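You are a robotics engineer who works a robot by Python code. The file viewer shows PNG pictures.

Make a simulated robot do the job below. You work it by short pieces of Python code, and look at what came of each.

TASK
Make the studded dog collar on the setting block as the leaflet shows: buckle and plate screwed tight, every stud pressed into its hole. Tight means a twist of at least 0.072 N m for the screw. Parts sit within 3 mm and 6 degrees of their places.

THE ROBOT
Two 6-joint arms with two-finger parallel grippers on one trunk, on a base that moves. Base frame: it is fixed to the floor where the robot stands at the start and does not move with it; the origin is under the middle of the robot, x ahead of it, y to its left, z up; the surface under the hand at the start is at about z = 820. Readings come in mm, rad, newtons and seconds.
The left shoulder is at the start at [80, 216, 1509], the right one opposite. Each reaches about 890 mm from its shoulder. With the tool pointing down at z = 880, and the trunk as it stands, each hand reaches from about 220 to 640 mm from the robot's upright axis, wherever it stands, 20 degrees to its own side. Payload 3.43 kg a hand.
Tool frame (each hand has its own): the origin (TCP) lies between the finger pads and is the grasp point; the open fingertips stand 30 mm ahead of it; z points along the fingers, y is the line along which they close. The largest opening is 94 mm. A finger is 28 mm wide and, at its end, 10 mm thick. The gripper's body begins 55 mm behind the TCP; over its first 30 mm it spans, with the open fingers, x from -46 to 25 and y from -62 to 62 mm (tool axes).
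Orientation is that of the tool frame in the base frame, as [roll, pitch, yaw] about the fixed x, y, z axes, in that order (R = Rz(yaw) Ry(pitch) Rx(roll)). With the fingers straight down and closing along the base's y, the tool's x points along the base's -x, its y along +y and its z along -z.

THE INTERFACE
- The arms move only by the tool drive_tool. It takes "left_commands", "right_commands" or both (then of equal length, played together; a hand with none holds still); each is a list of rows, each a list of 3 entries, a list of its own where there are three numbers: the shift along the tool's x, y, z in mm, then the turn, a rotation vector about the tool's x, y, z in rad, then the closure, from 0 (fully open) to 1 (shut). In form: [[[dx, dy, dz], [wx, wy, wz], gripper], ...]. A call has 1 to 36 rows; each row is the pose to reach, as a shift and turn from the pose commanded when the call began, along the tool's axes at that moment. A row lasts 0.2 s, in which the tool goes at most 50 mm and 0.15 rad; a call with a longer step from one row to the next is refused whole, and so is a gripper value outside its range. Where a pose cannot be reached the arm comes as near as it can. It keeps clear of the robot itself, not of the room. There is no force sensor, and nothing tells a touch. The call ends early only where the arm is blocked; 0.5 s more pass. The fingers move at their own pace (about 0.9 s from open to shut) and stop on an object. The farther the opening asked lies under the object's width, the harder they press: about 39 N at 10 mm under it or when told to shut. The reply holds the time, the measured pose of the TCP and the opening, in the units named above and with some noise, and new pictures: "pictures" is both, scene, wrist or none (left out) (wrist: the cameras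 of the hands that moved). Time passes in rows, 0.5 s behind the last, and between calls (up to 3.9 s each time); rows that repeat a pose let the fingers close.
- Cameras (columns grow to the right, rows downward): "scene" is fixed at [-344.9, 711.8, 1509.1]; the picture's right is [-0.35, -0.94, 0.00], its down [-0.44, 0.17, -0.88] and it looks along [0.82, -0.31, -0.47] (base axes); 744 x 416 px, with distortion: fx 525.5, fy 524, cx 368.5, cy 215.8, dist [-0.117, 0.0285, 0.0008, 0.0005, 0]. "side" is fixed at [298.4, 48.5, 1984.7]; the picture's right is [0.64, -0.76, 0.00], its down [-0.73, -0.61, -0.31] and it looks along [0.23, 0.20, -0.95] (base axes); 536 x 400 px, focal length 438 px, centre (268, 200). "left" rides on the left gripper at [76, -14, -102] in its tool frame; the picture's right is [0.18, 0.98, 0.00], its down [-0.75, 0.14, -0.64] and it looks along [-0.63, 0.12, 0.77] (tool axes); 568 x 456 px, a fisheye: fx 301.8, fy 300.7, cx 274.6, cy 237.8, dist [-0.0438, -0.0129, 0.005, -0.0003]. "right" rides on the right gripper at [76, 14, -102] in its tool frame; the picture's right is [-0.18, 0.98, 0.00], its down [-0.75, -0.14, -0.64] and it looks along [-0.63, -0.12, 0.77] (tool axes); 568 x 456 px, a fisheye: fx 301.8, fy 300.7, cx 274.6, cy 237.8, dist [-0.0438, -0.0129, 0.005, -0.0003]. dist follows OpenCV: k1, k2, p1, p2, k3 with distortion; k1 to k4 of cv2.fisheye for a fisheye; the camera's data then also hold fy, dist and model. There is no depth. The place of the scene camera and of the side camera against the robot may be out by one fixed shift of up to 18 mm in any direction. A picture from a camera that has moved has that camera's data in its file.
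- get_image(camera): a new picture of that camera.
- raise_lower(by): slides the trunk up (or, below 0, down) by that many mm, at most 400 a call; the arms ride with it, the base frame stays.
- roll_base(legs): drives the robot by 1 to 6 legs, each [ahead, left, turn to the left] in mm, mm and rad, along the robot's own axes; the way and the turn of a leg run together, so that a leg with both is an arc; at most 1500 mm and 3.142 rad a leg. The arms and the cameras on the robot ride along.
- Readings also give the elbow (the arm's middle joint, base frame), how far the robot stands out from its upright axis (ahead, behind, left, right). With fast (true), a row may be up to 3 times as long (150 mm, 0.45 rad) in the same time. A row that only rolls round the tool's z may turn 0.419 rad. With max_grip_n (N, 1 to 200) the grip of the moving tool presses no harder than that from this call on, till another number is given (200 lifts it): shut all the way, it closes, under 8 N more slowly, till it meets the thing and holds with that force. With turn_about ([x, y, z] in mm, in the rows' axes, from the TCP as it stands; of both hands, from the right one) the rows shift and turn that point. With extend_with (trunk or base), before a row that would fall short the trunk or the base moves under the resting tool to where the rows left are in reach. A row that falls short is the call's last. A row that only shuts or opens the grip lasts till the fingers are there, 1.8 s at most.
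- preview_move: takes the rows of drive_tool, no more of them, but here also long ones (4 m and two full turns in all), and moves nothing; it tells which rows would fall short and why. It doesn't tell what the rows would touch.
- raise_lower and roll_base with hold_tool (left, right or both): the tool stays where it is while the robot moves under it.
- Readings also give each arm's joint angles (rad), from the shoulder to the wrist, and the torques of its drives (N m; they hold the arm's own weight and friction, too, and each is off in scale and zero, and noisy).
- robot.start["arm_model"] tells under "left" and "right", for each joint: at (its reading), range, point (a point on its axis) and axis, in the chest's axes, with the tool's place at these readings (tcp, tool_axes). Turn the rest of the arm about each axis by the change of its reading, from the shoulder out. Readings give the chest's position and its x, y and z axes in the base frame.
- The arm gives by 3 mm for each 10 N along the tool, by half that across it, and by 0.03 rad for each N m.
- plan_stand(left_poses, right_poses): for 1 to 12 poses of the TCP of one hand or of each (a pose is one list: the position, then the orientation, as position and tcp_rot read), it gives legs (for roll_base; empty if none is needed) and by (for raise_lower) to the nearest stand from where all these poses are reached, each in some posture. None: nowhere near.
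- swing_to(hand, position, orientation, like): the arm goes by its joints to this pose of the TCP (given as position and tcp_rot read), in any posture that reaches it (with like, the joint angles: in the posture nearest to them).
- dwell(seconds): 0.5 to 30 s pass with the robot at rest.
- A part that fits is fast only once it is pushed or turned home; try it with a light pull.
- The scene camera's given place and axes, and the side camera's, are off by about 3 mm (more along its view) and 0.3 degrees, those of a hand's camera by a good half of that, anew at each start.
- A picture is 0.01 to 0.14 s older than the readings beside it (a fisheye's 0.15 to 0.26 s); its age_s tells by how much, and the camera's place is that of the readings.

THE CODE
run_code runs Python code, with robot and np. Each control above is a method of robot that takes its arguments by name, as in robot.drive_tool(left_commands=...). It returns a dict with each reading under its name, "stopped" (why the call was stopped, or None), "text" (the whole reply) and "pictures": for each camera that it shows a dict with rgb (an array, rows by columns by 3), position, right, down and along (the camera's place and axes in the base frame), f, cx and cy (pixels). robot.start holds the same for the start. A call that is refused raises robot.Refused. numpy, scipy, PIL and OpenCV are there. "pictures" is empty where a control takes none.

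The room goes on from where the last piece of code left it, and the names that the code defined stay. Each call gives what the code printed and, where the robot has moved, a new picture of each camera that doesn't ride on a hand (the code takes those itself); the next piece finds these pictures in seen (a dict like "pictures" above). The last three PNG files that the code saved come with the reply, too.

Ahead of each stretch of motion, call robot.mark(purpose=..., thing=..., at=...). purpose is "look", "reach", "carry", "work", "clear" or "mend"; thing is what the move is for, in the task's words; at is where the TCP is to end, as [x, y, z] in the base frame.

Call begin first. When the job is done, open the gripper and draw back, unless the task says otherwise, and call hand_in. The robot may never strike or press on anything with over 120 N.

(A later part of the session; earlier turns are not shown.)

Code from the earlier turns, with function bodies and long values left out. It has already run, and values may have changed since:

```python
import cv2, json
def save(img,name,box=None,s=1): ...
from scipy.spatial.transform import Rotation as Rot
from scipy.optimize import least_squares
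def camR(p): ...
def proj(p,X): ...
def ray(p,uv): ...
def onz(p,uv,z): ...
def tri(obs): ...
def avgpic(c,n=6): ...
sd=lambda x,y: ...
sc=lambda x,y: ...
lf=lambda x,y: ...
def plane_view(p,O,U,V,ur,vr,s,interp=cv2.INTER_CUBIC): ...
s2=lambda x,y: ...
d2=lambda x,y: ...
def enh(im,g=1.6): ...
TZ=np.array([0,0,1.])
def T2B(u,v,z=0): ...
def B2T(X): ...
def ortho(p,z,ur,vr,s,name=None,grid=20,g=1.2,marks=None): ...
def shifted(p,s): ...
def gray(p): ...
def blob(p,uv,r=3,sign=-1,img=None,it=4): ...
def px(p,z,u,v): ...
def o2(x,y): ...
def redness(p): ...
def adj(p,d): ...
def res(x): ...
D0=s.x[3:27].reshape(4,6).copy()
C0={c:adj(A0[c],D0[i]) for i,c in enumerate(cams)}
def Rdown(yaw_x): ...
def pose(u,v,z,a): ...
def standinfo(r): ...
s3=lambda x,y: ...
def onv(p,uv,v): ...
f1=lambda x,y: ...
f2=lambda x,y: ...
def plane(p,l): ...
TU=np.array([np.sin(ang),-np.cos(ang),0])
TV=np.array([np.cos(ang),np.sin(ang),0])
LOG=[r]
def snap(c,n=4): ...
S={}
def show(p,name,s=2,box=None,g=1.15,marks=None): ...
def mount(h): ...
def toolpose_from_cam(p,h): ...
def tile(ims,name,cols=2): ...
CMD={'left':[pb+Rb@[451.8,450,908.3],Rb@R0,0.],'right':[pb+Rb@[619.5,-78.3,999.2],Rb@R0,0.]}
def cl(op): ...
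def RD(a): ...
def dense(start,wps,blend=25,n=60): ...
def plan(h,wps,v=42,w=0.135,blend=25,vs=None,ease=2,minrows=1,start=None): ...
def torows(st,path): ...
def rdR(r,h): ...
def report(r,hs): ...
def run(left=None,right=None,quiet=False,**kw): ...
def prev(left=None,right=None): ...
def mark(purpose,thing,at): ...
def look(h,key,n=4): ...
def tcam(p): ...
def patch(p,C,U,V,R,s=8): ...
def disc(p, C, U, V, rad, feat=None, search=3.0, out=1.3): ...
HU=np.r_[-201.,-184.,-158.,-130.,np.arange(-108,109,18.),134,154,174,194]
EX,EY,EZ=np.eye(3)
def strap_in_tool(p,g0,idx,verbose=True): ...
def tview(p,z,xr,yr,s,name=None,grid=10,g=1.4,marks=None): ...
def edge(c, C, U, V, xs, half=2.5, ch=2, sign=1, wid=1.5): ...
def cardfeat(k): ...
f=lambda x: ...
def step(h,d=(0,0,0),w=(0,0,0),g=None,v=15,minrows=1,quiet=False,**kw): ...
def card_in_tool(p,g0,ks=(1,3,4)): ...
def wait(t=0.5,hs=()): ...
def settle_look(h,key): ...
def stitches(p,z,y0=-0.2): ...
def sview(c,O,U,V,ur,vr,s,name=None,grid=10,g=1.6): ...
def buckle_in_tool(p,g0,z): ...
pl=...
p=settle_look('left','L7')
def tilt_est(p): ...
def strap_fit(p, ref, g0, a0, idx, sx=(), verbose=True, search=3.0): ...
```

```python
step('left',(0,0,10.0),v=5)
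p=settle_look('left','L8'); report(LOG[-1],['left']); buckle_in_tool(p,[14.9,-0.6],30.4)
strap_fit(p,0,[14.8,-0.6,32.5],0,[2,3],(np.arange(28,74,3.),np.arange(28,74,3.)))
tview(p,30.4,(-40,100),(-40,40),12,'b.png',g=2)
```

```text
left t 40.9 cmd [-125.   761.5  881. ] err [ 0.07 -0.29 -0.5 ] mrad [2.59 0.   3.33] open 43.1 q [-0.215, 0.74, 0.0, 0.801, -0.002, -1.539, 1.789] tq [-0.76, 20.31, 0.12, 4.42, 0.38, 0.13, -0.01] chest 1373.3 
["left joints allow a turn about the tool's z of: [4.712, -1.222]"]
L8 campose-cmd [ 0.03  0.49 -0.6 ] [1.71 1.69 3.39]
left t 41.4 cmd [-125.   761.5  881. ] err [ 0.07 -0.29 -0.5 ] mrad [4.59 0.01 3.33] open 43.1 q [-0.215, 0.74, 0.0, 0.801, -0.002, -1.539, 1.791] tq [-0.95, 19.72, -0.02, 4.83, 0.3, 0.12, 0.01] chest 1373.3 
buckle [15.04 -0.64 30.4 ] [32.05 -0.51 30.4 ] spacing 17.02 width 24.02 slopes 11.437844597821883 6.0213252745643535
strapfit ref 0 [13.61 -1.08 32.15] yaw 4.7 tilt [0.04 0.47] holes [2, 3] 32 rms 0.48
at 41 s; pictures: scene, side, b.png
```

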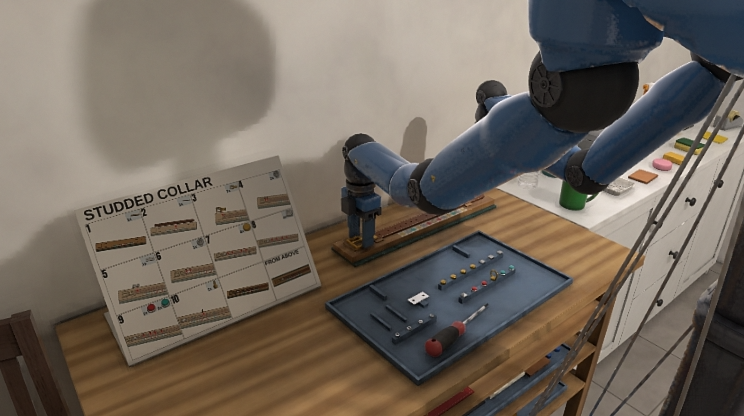

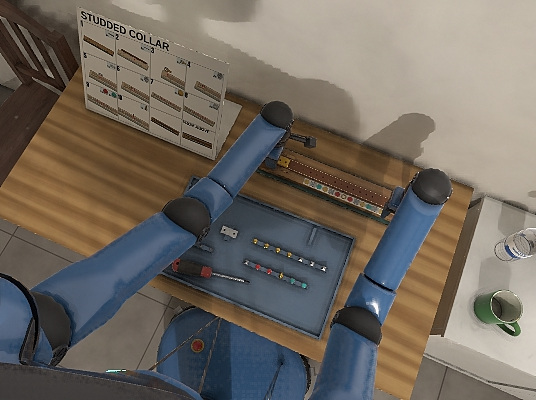

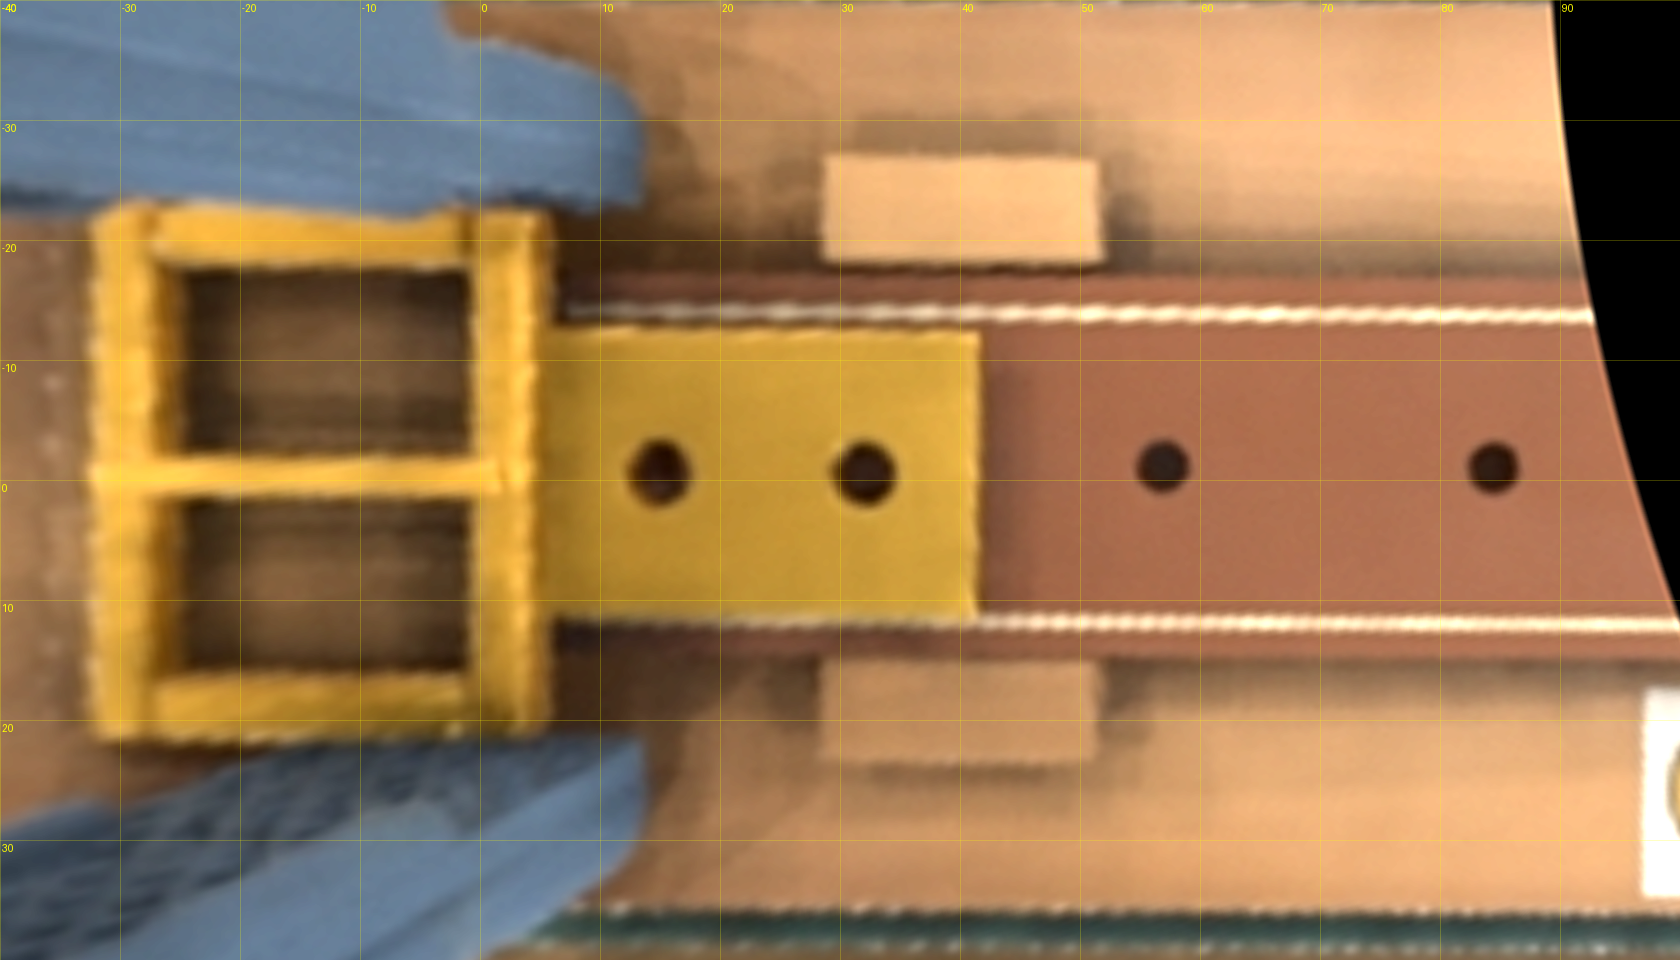

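```python
p0,Rc,g=CMD['left']
run(left=[[p0+Rc@[-1.2,-0.45,-0.2],Rc,g],[p0+Rc@[-1.2,-0.45,0.2],Rc,g]])
p=settle_look('left','L9'); buckle_in_tool(p,[14.9,-0.6],30.4)
strap_fit(p,0,[14.8,-0.6,32.5],0,[2,3],(np.arange(28,74,3.),np.arange(28,74,3.)))
tview(p,30.4,(-40,100),(-40,40),12,'b.png',g=2)
```

```text
left t 41.8 cmd [-126.2   761.95  880.8 ] err [ 0.37 -0.27 -2.3 ] mrad [4.59 0.01 3.33] open 43.1 q [-0.211, 0.74, 0.0, 0.803, 0.0, -1.539, 1.787] tq [-0.83, 19.09, 0.36, 3.99, 0.16, 0.06, 0.01] chest 1373.3 
["left joints allow a turn about the tool's z of: [4.712, -1.222]"]
L9 campose-cmd [-0.39  0.21 -1.1 ] [4.63 0.87 3.48]
buckle [15.05 -0.63 30.4 ] [32.05 -0.5  30.4 ] spacing 17.01 width 23.97 slopes 11.94857997558694 6.924494588293257
strapfit ref 0 [14.78 -0.94 32.08] yaw 4.5 tilt [-0.16  0.48] holes [2, 3] 32 rms 0.60
at 42 s; pictures: scene, side, b.png
```

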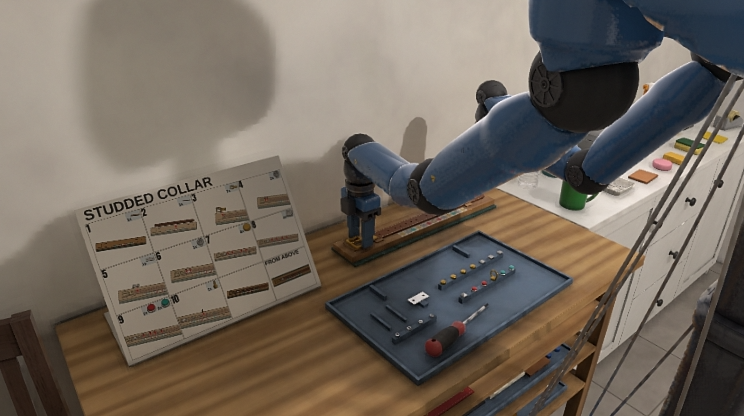

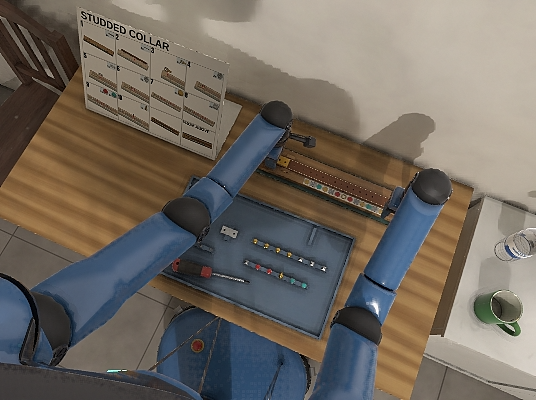

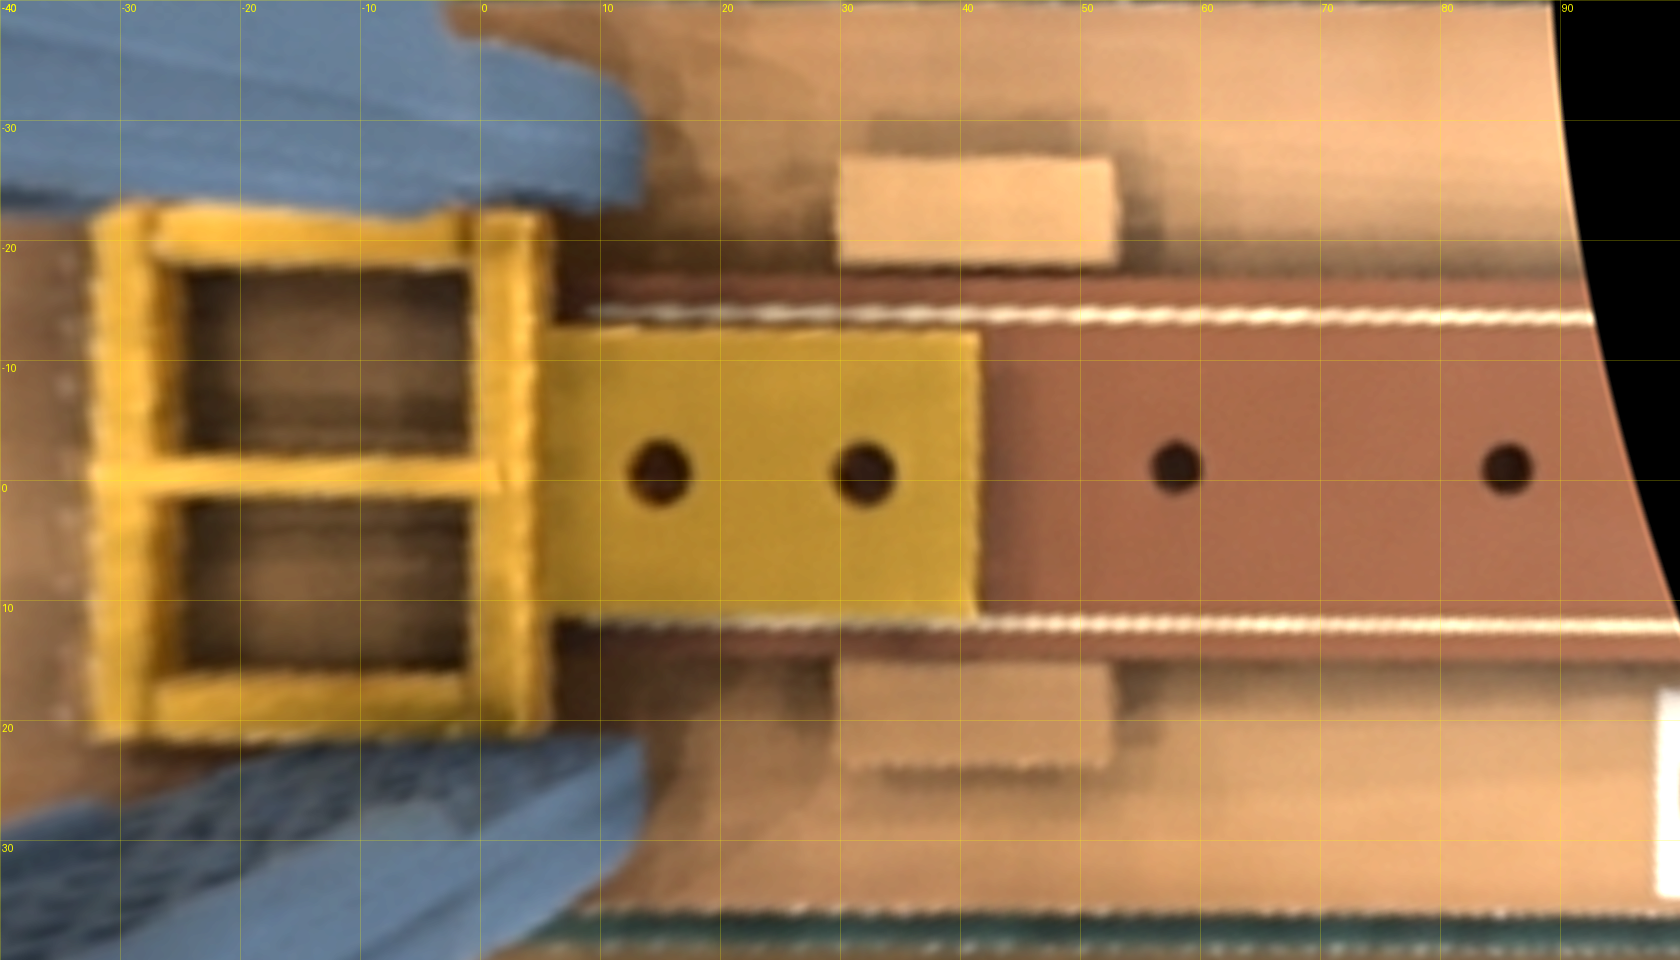

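```python
step('left',(0,-0.2,1.2),quiet=True)
mark('clear','buckle',T2B(-126,762,900))
p0,Rc,g=CMD['left']
run(left=[[p0,Rc,cl(52)]])
p=look('left','L10'); buckle_in_tool(p,[14.9,-0.6],30.4)
strap_fit(p,0,[14.8,-0.6,32.5],0,[2,3],(np.arange(28,74,3.),np.arange(28,74,3.)))
tile([ortho(q,842,(-290,-150),(430,490),6,grid=10) for q in(C0['left'],C0['side'],C0['scene'],S['L7'],S['R4'],S['R3'])],'a.png')
```

```text
["left joints allow a turn about the tool's z of: [4.712, -1.222]"]
left t 43.6 cmd [-126.2   762.15  879.6 ] err [-0.42 -0.33 -2.6 ] mrad [2.59 0.   3.33] open 52.0 q [-0.211, 0.742, 0.0, 0.791, -0.002, -1.532, 1.787] tq [-0.84, 19.32, 0.03, 4.46, 0.37, 0.09, 0.09] chest 1373.2 
["left joints allow a turn about the tool's z of: [4.712, -1.222]"]
L10 campose-cmd [ 0.24 -0.29 -1.18] [-0.26  1.48  3.68]
buckle [14.22 -0.2  30.4 ] [31.45  0.02 30.4 ] spacing 17.23 width 24.36 slopes 9.691486925624044 6.840303481484612
strapfit ref 0 [14.9  -0.68 29.95] yaw 4.7 tilt [-0.05  0.5 ] holes [2, 3] 32 rms 0.61
at 44 s; pictures: scene, side, a.png
```

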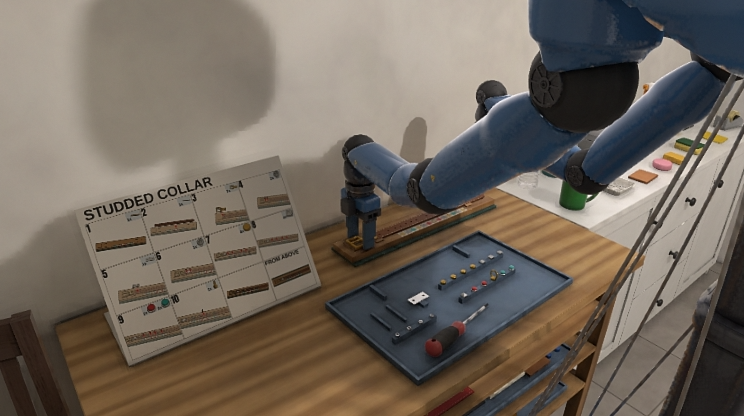

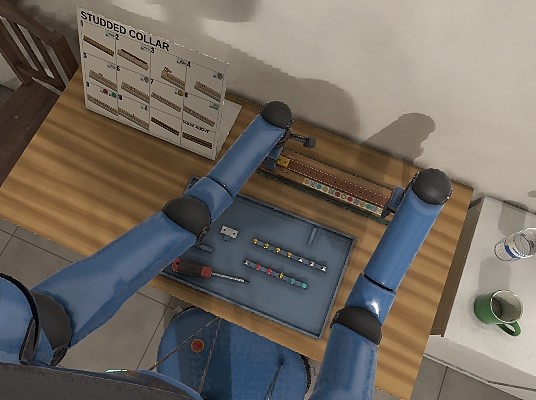

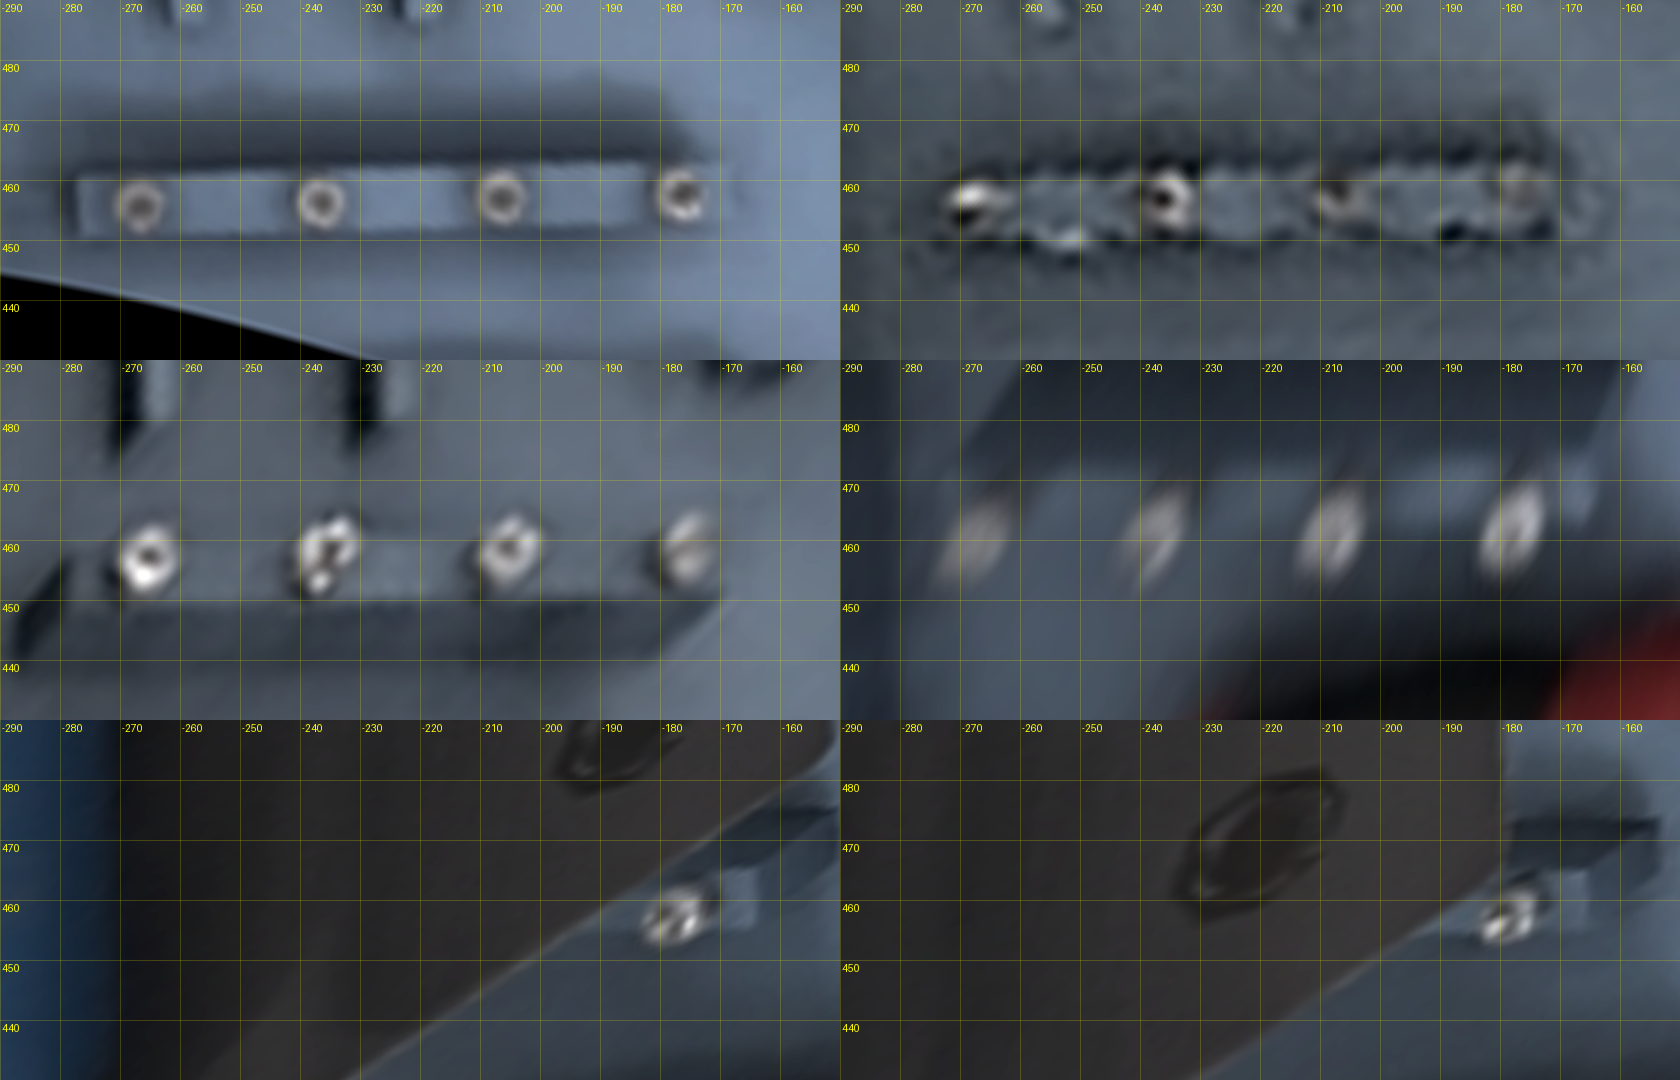

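```python
SCR=[(-177.3,458.0),(-207.3,457.3),(-237.3,456.6),(-267.3,455.8)]
mark('reach','screw',T2B(SCR[0][0]+3,SCR[0][1],870))
pl=plan('left',[(T2B(-126.2,762.1,905),None,None),(T2B(-150,640,905),None,cl(30)),(T2B(SCR[0][0]+4,SCR[0][1],898),RD(0),cl(20)),(T2B(SCR[0][0]+4,SCR[0][1],881),RD(0),cl(20))],blend=[10,40,12],vs=[22,42,42,15])
prev(left=pl); run(left=pl)
p=settle_look('left','L11'); show(p,'a.png',2.5); tview(p,40,(-70,90),(-40,40),10,'b.png',g=1.8)
```

```text
preview 12 rows: every row is in reach
left t 47.1 cmd [-173.3  458.   881. ] err [-1.51 -0.16 -2.2 ] mrad [0.59 1.   3.33] open 19.9 q [-0.274, -0.183, 0.0, 2.103, 0.0, -1.92, 1.848] tq [-0.77, 4.8, 0.19, 4.95, 0.33, 0.1, 0.0] chest 1373.3 
["left joints allow a turn about the tool's z of: [4.712, -1.047]"]
L11 campose-cmd [-1.05  0.48 -0.68] [-2.65 -1.52  2.85]
at 48 s; pictures: scene, side, a.png, b.png
```

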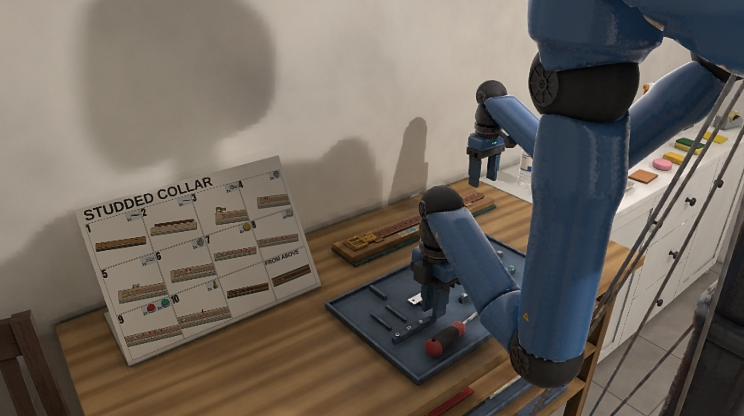

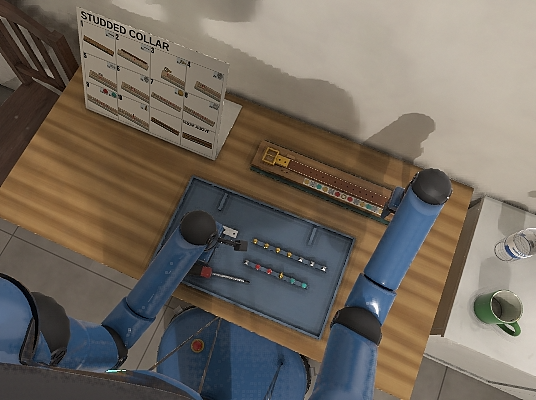

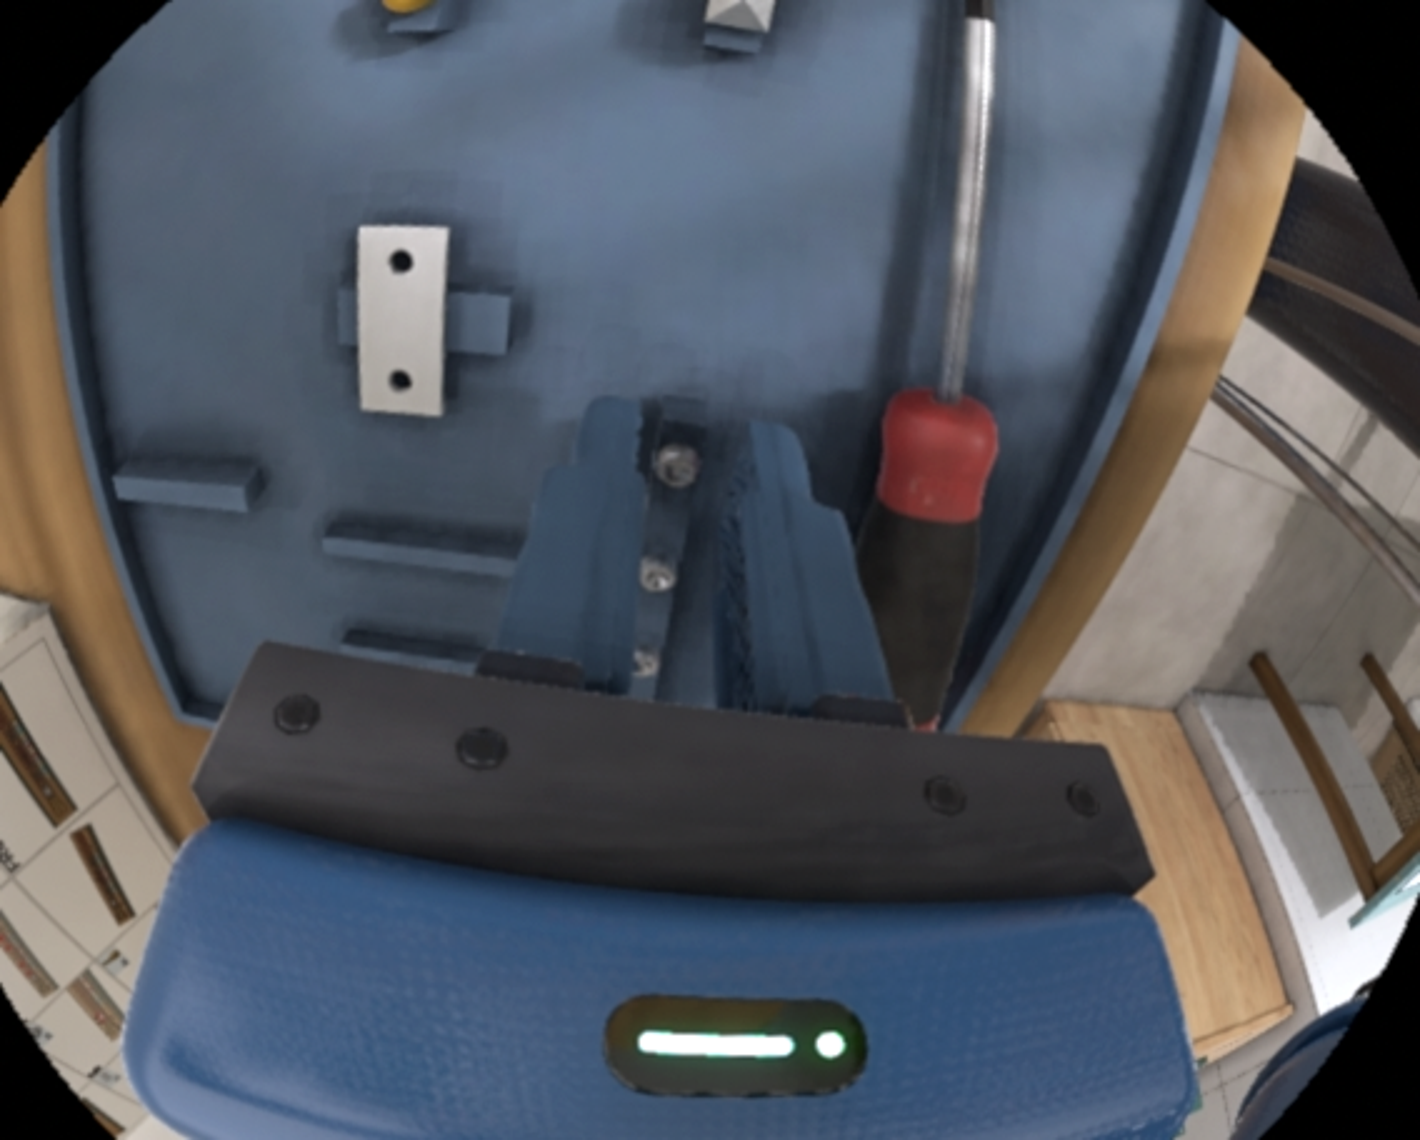

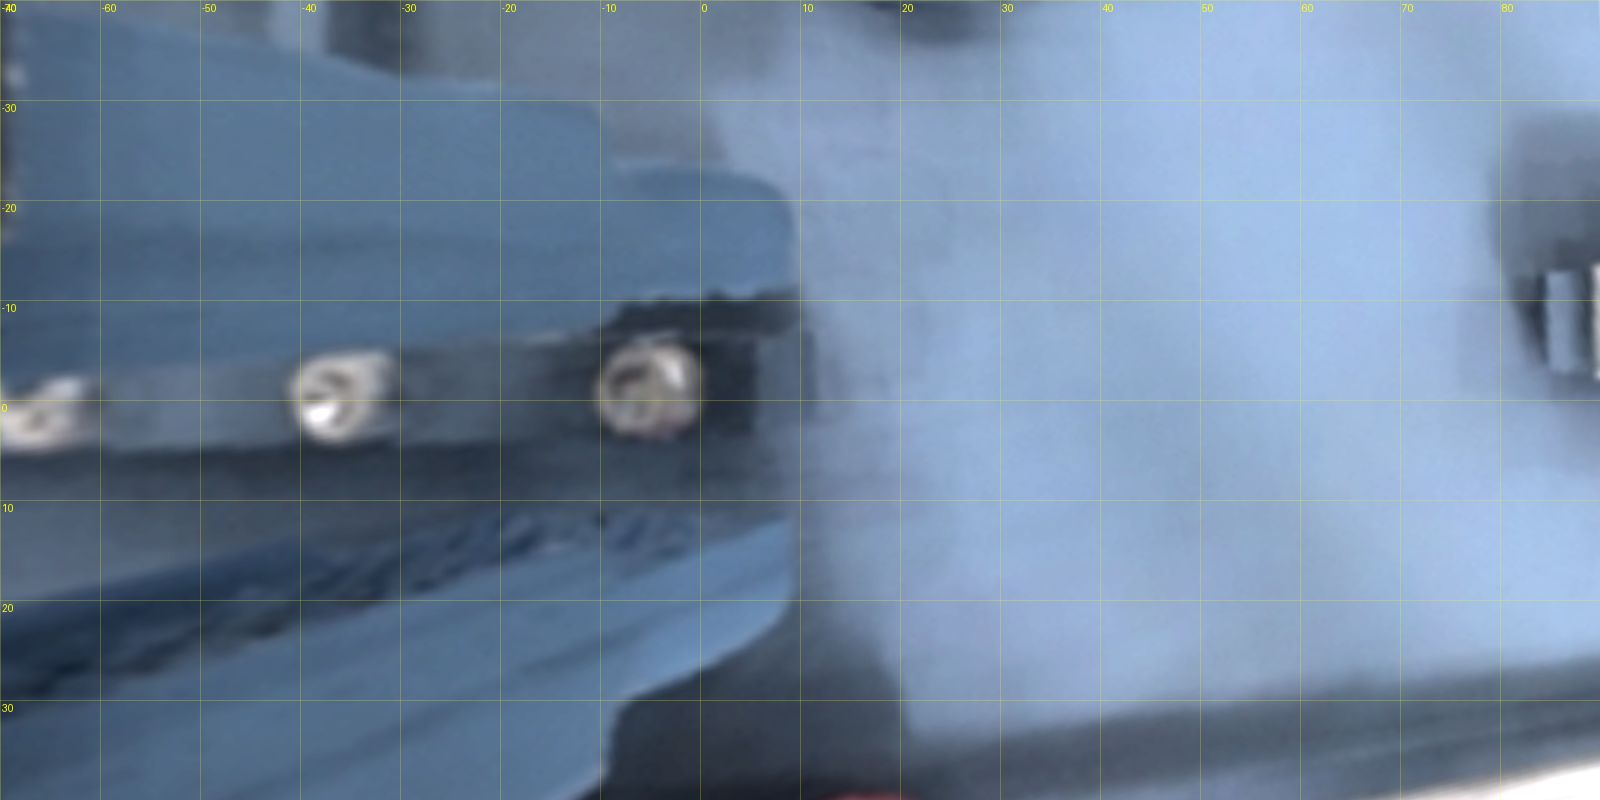

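```python
def Rz(a): return Rot.from_rotvec([0,0,a]).as_matrix()
p0,Rc,g=CMD['left']; scr=p0+Rc@[-3.5,-0.3,0]
R1=Rc@Rz(np.radians(30)); t1=scr-R1@[-5.5,0,0]
run(left=plan('left',[(t1+[0,0,-3],R1,cl(14)),(t1+[0,0,-9.8],R1,cl(14))],vs=[10,4],blend=0))
p=settle_look('left','L12'); report(LOG[-1],['left']); tview(p,30,(-50,40),(-30,30),16,'b.png',g=2.2,grid=5)
```

```text
left t 49.8 cmd [-172.04  455.55  871.2 ] err [-1.34  0.09 -2.1 ] mrad [-0.88  1.66  2.93] open 14.1 q [-0.279, -0.194, 0.0, 2.082, 0.0, -1.892, 1.332] tq [-0.75, 4.41, 0.4, 4.08, 0.3, 0.23, -0.05] chest 1373.3 
["left joints allow a turn about the tool's z of: [4.189, -1.571]"]
L12 campose-cmd [-1.95 -1.31 -1.29] [-1.99 -0.52  2.54]
left t 50.3 cmd [-172.04  455.55  871.2 ] err [-1.31  0.19 -2.2 ] mrad [-0.88  1.66  2.93] open 14.1 q [-0.279, -0.192, 0.0, 2.082, 0.0, -1.892, 1.33] tq [-0.72, 4.14, 0.24, 4.32, 0.33, 0.12, 0.01] chest 1373.3
at 50 s; pictures: scene, side, b.png
```

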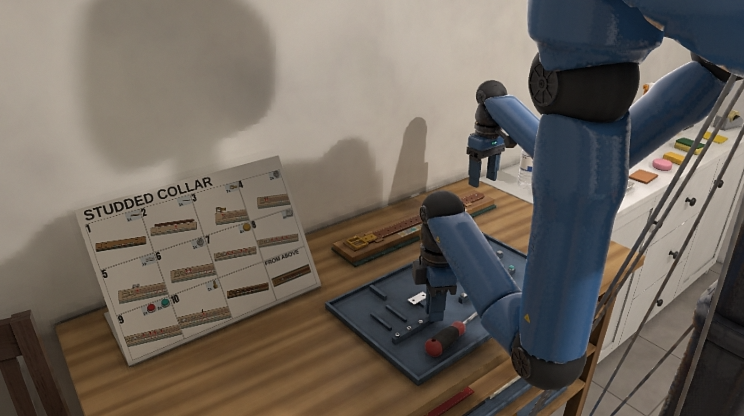

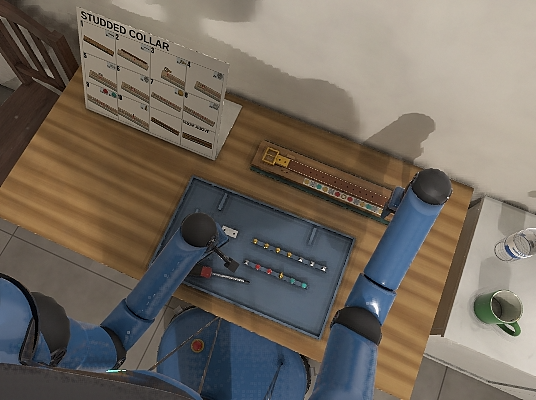

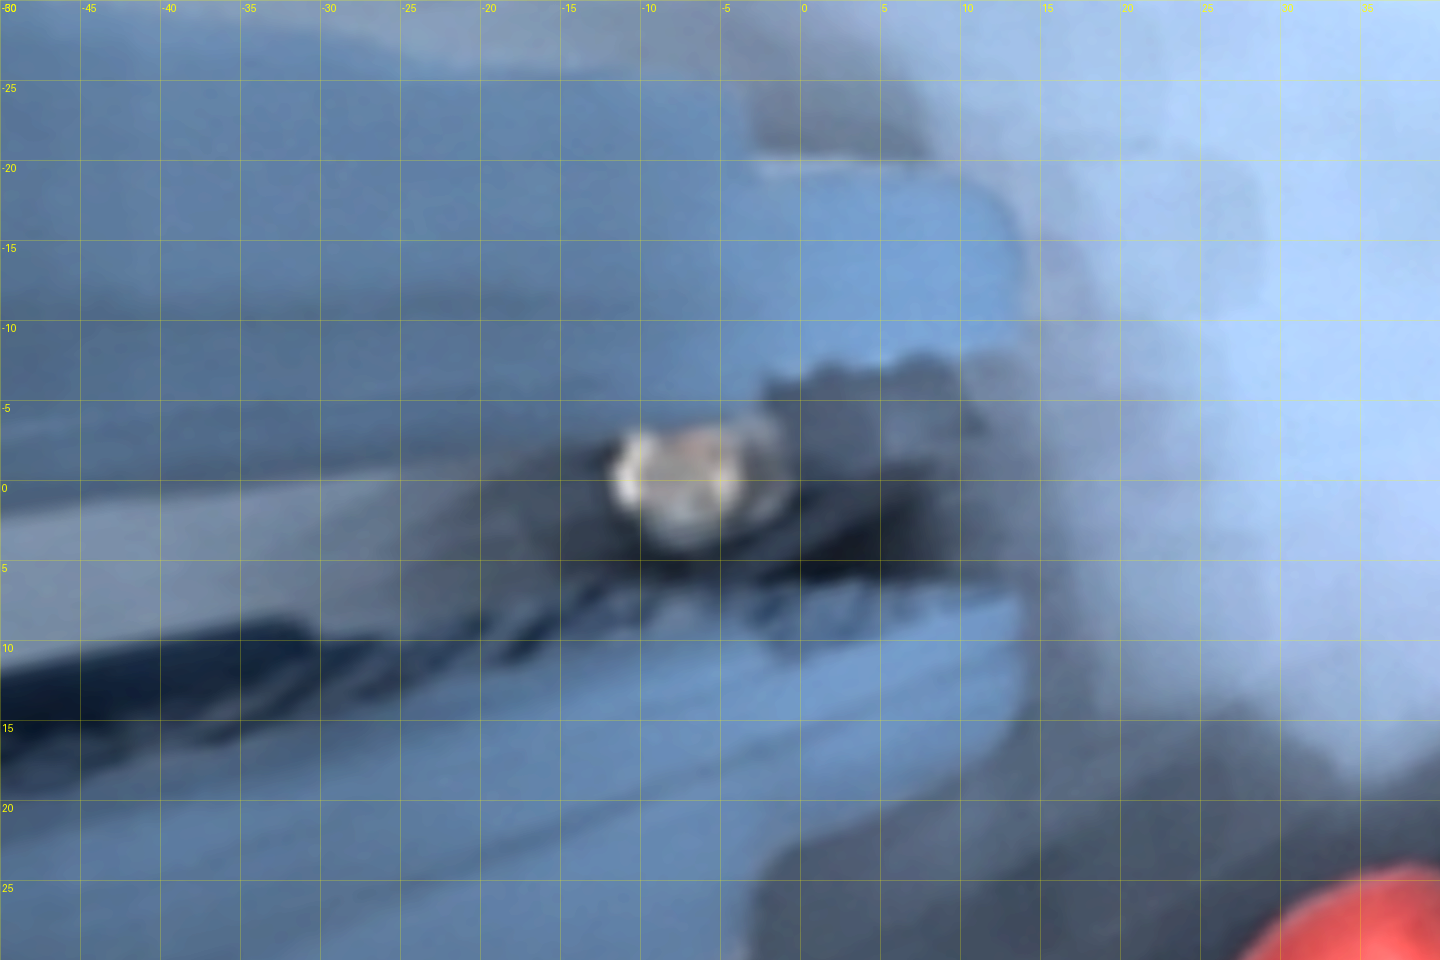

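```python
def zshift(pa,pb,z,xr,yr):
    # scale/shift of a patch between two wrist pictures -> motion of the scene in the tool frame
    a=cv2.cvtColor(plane_view(tcam(pa),[0,0,z],EX,EY,xr,yr,3),cv2.COLOR_RGB2GRAY).astype(np.float32)
    def f(x):
        R=Rz(x[3]); b=cv2.cvtColor(plane_view(tcam(pb),[x[0],x[1],z+x[2]],R@EX,R@EY,xr,yr,3),cv2.COLOR_RGB2GRAY).astype(np.float32)
        d=cv2.GaussianBlur(a-b,(0,0),1.5); d-=cv2.GaussianBlur(d,(0,0),12); return d.ravel()
    x=np.zeros(4)
    for it in range(8):
        r=f(x); J=np.stack([(f(x+e)-f(x-e))/(2*e.sum()) for e in np.diag([.2,.2,.4,.003])],1); x=x-np.linalg.lstsq(J,r,rcond=None)[0]
    return x
step('left',(0,0,1.2))
p=settle_look('left','L13'); report(LOG[-1],['left'])
print(zshift(S['L12'],p,34,(-30,60),(-90,-30)))
```

```text
left t 50.8 cmd [-172.04  455.55  870.  ] err [-1.29  0.28 -1.2 ] mrad [-0.88  1.66  2.93] open 14.1 q [-0.279, -0.192, 0.0, 2.082, 0.0, -1.89, 1.33] tq [-0.89, 4.76, 0.05, 4.14, 0.29, 0.23, 0.01] chest 1373.3 
["left joints allow a turn about the tool's z of: [4.189, -1.571]"]
L13 campose-cmd [0.54 0.86 0.89] [-1.01  1.63  2.98]
left t 51.3 cmd [-172.04  455.55  870.  ] err [ 0.07  1.34 -1.1 ] mrad [-0.88  1.66  2.93] open 14.1 q [-0.281, -0.192, 0.0, 2.08, 0.0, -1.888, 1.333] tq [-0.76, 4.49, 0.19, 4.1, 0.39, 0.15, -0.06] chest 1373.3 
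[-0.8   0.23 -0.55 -0.  ]
at 51 s; pictures: scene, side
```

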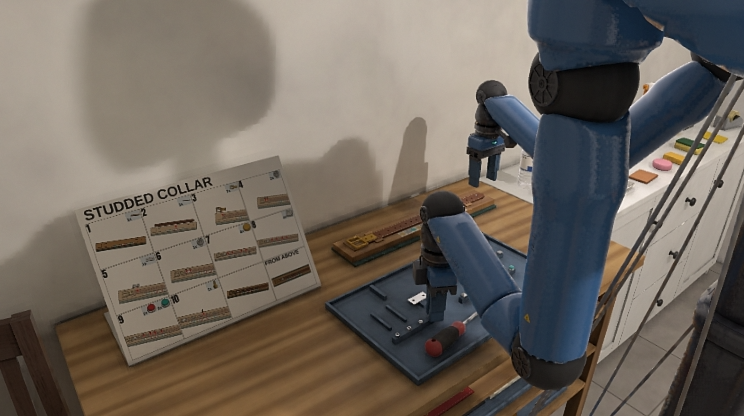

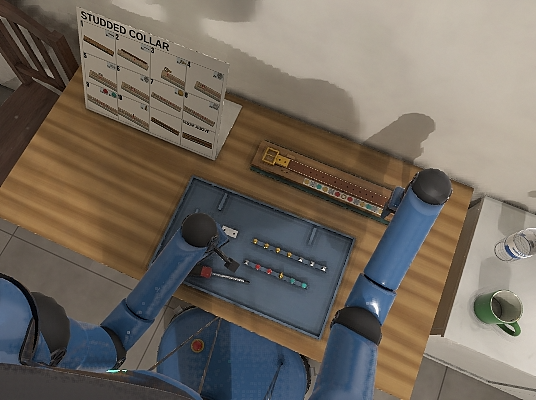

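```python
step('left',(0,0,1.5))
p=settle_look('left','L14'); report(LOG[-1],['left'])
print(zshift(S['L13'],p,34,(-30,60),(-90,-30))); tview(p,30,(-50,40),(-30,30),16,'b.png',g=2.2,grid=5)
```

```text
left t 51.5 cmd [-172.04  455.55  868.5 ] err [0.04 1.56 0.4 ] mrad [-0.88  1.66  2.93] open 14.0 q [-0.281, -0.192, 0.0, 2.079, 0.0, -1.888, 1.332] tq [-0.61, 3.6, 0.17, 3.0, 0.28, 0.45, -0.07] chest 1373.3 
["left joints allow a turn about the tool's z of: [4.189, -1.571]"]
L14 campose-cmd [0.32 1.12 1.73] [ 0.46 -1.13  3.54]
left t 52.0 cmd [-172.04  455.55  868.5 ] err [0.01 1.46 0.4 ] mrad [-0.01  1.16  2.93] open 14.0 q [-0.281, -0.194, 0.0, 2.08, 0.0, -1.887, 1.332] tq [-0.4, 1.49, 0.18, 2.68, 0.06, -0.19, -0.01] chest 1373.3 
[0.3  0.16 0.03 0.  ]
at 52 s; pictures: scene, side, b.png
```

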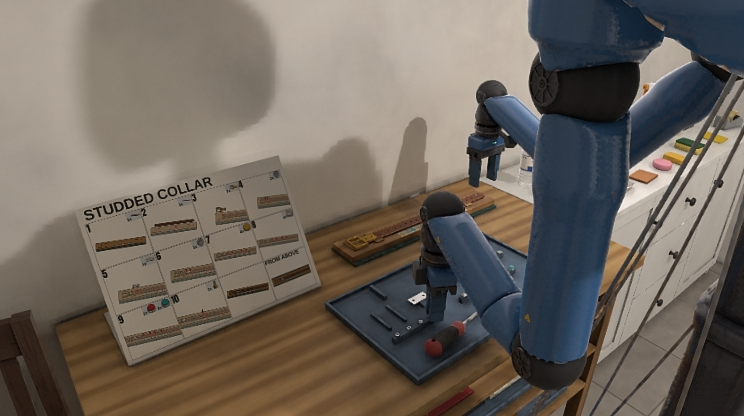

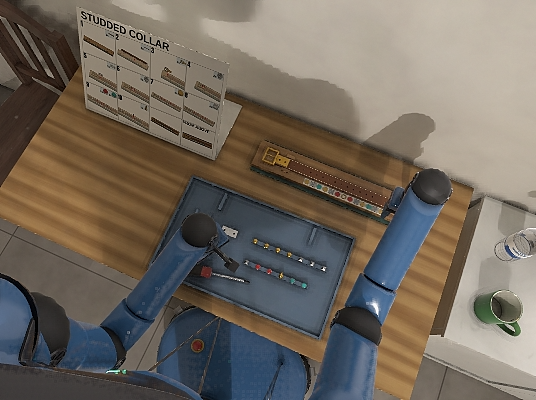

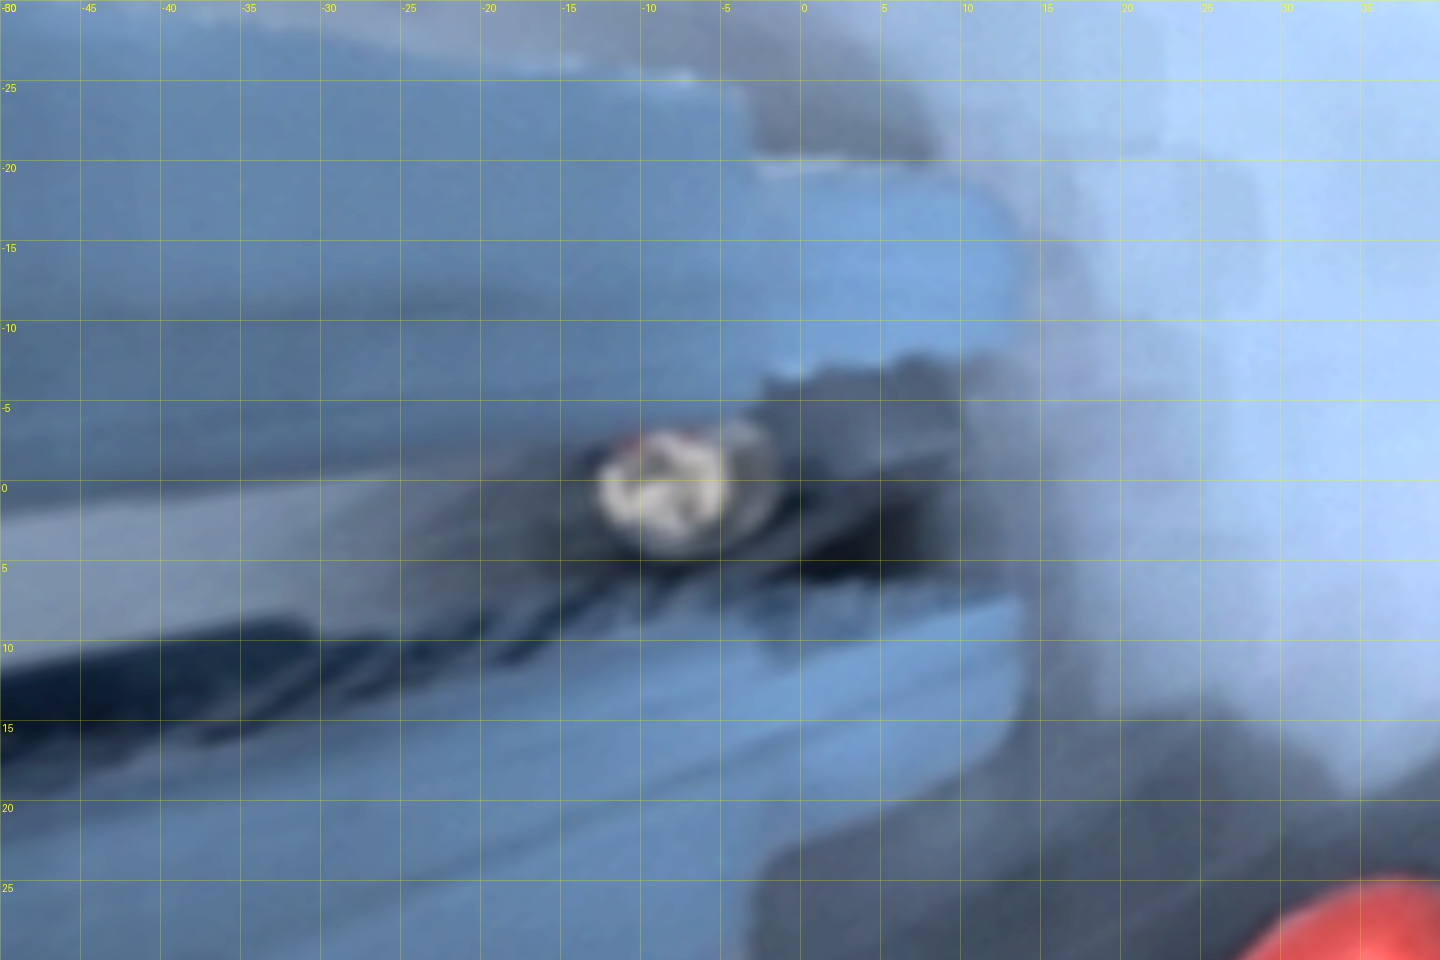

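```python
step('left',(0,0.7,-1.9),quiet=True)
run(left=[[CMD['left'][0],CMD['left'][1],1.0]],max_grip_n=25)
p=look('left','L15')
mark('carry','screw',T2B(-104,762,885))
step('left',(0,0,-16),v=8)
p=settle_look('left','L16')
tile([tview(S[k],30,(-25,20),(-15,15),18,g=2.4,grid=5) for k in['L15','L16']],'b.png')
q=adj(snap('scene'),D0[0]); show(q,'a.png',14,(405,290,465,340),1.8)
q=snap('right'); print(proj(q,CMD['left'][0]-[0,0,33]))
```

```text
["left joints allow a turn about the tool's z of: [4.189, -1.571]"]
left t 53.4 cmd [-172.39  454.94  870.4 ] err [-0.72 -1.16 -1.2 ] mrad [-0.88  1.66  2.93] open 7.9 q [-0.281, -0.197, 0.0, 2.084, 0.0, -1.888, 1.333] tq [-1.19, 4.23, 0.4, 4.07, 0.32, 0.17, -0.04] chest 1373.3 
["left joints allow a turn about the tool's z of: [4.189, -1.571]"]
L15 campose-cmd [-0.48  0.01 -0.94] [-1.89  2.84  1.33]
left t 54.3 cmd [-172.39  454.94  886.4 ] err [-0.79  0.32 -1.2 ] mrad [-0.01  1.16  2.93] open 7.9 q [-0.279, -0.185, 0.0, 2.126, 0.0, -1.939, 1.33] tq [-1.74, 4.67, 0.0, 4.12, 0.25, 0.04, 0.04] chest 1373.3 
["left joints allow a turn about the tool's z of: [4.189, -1.571]"]
L16 campose-cmd [-0.94 -0.32  0.34] [-2.26  1.36  3.38]
[581.59 -36.75]
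at 55 s; pictures: scene, side, b.png, a.png
```

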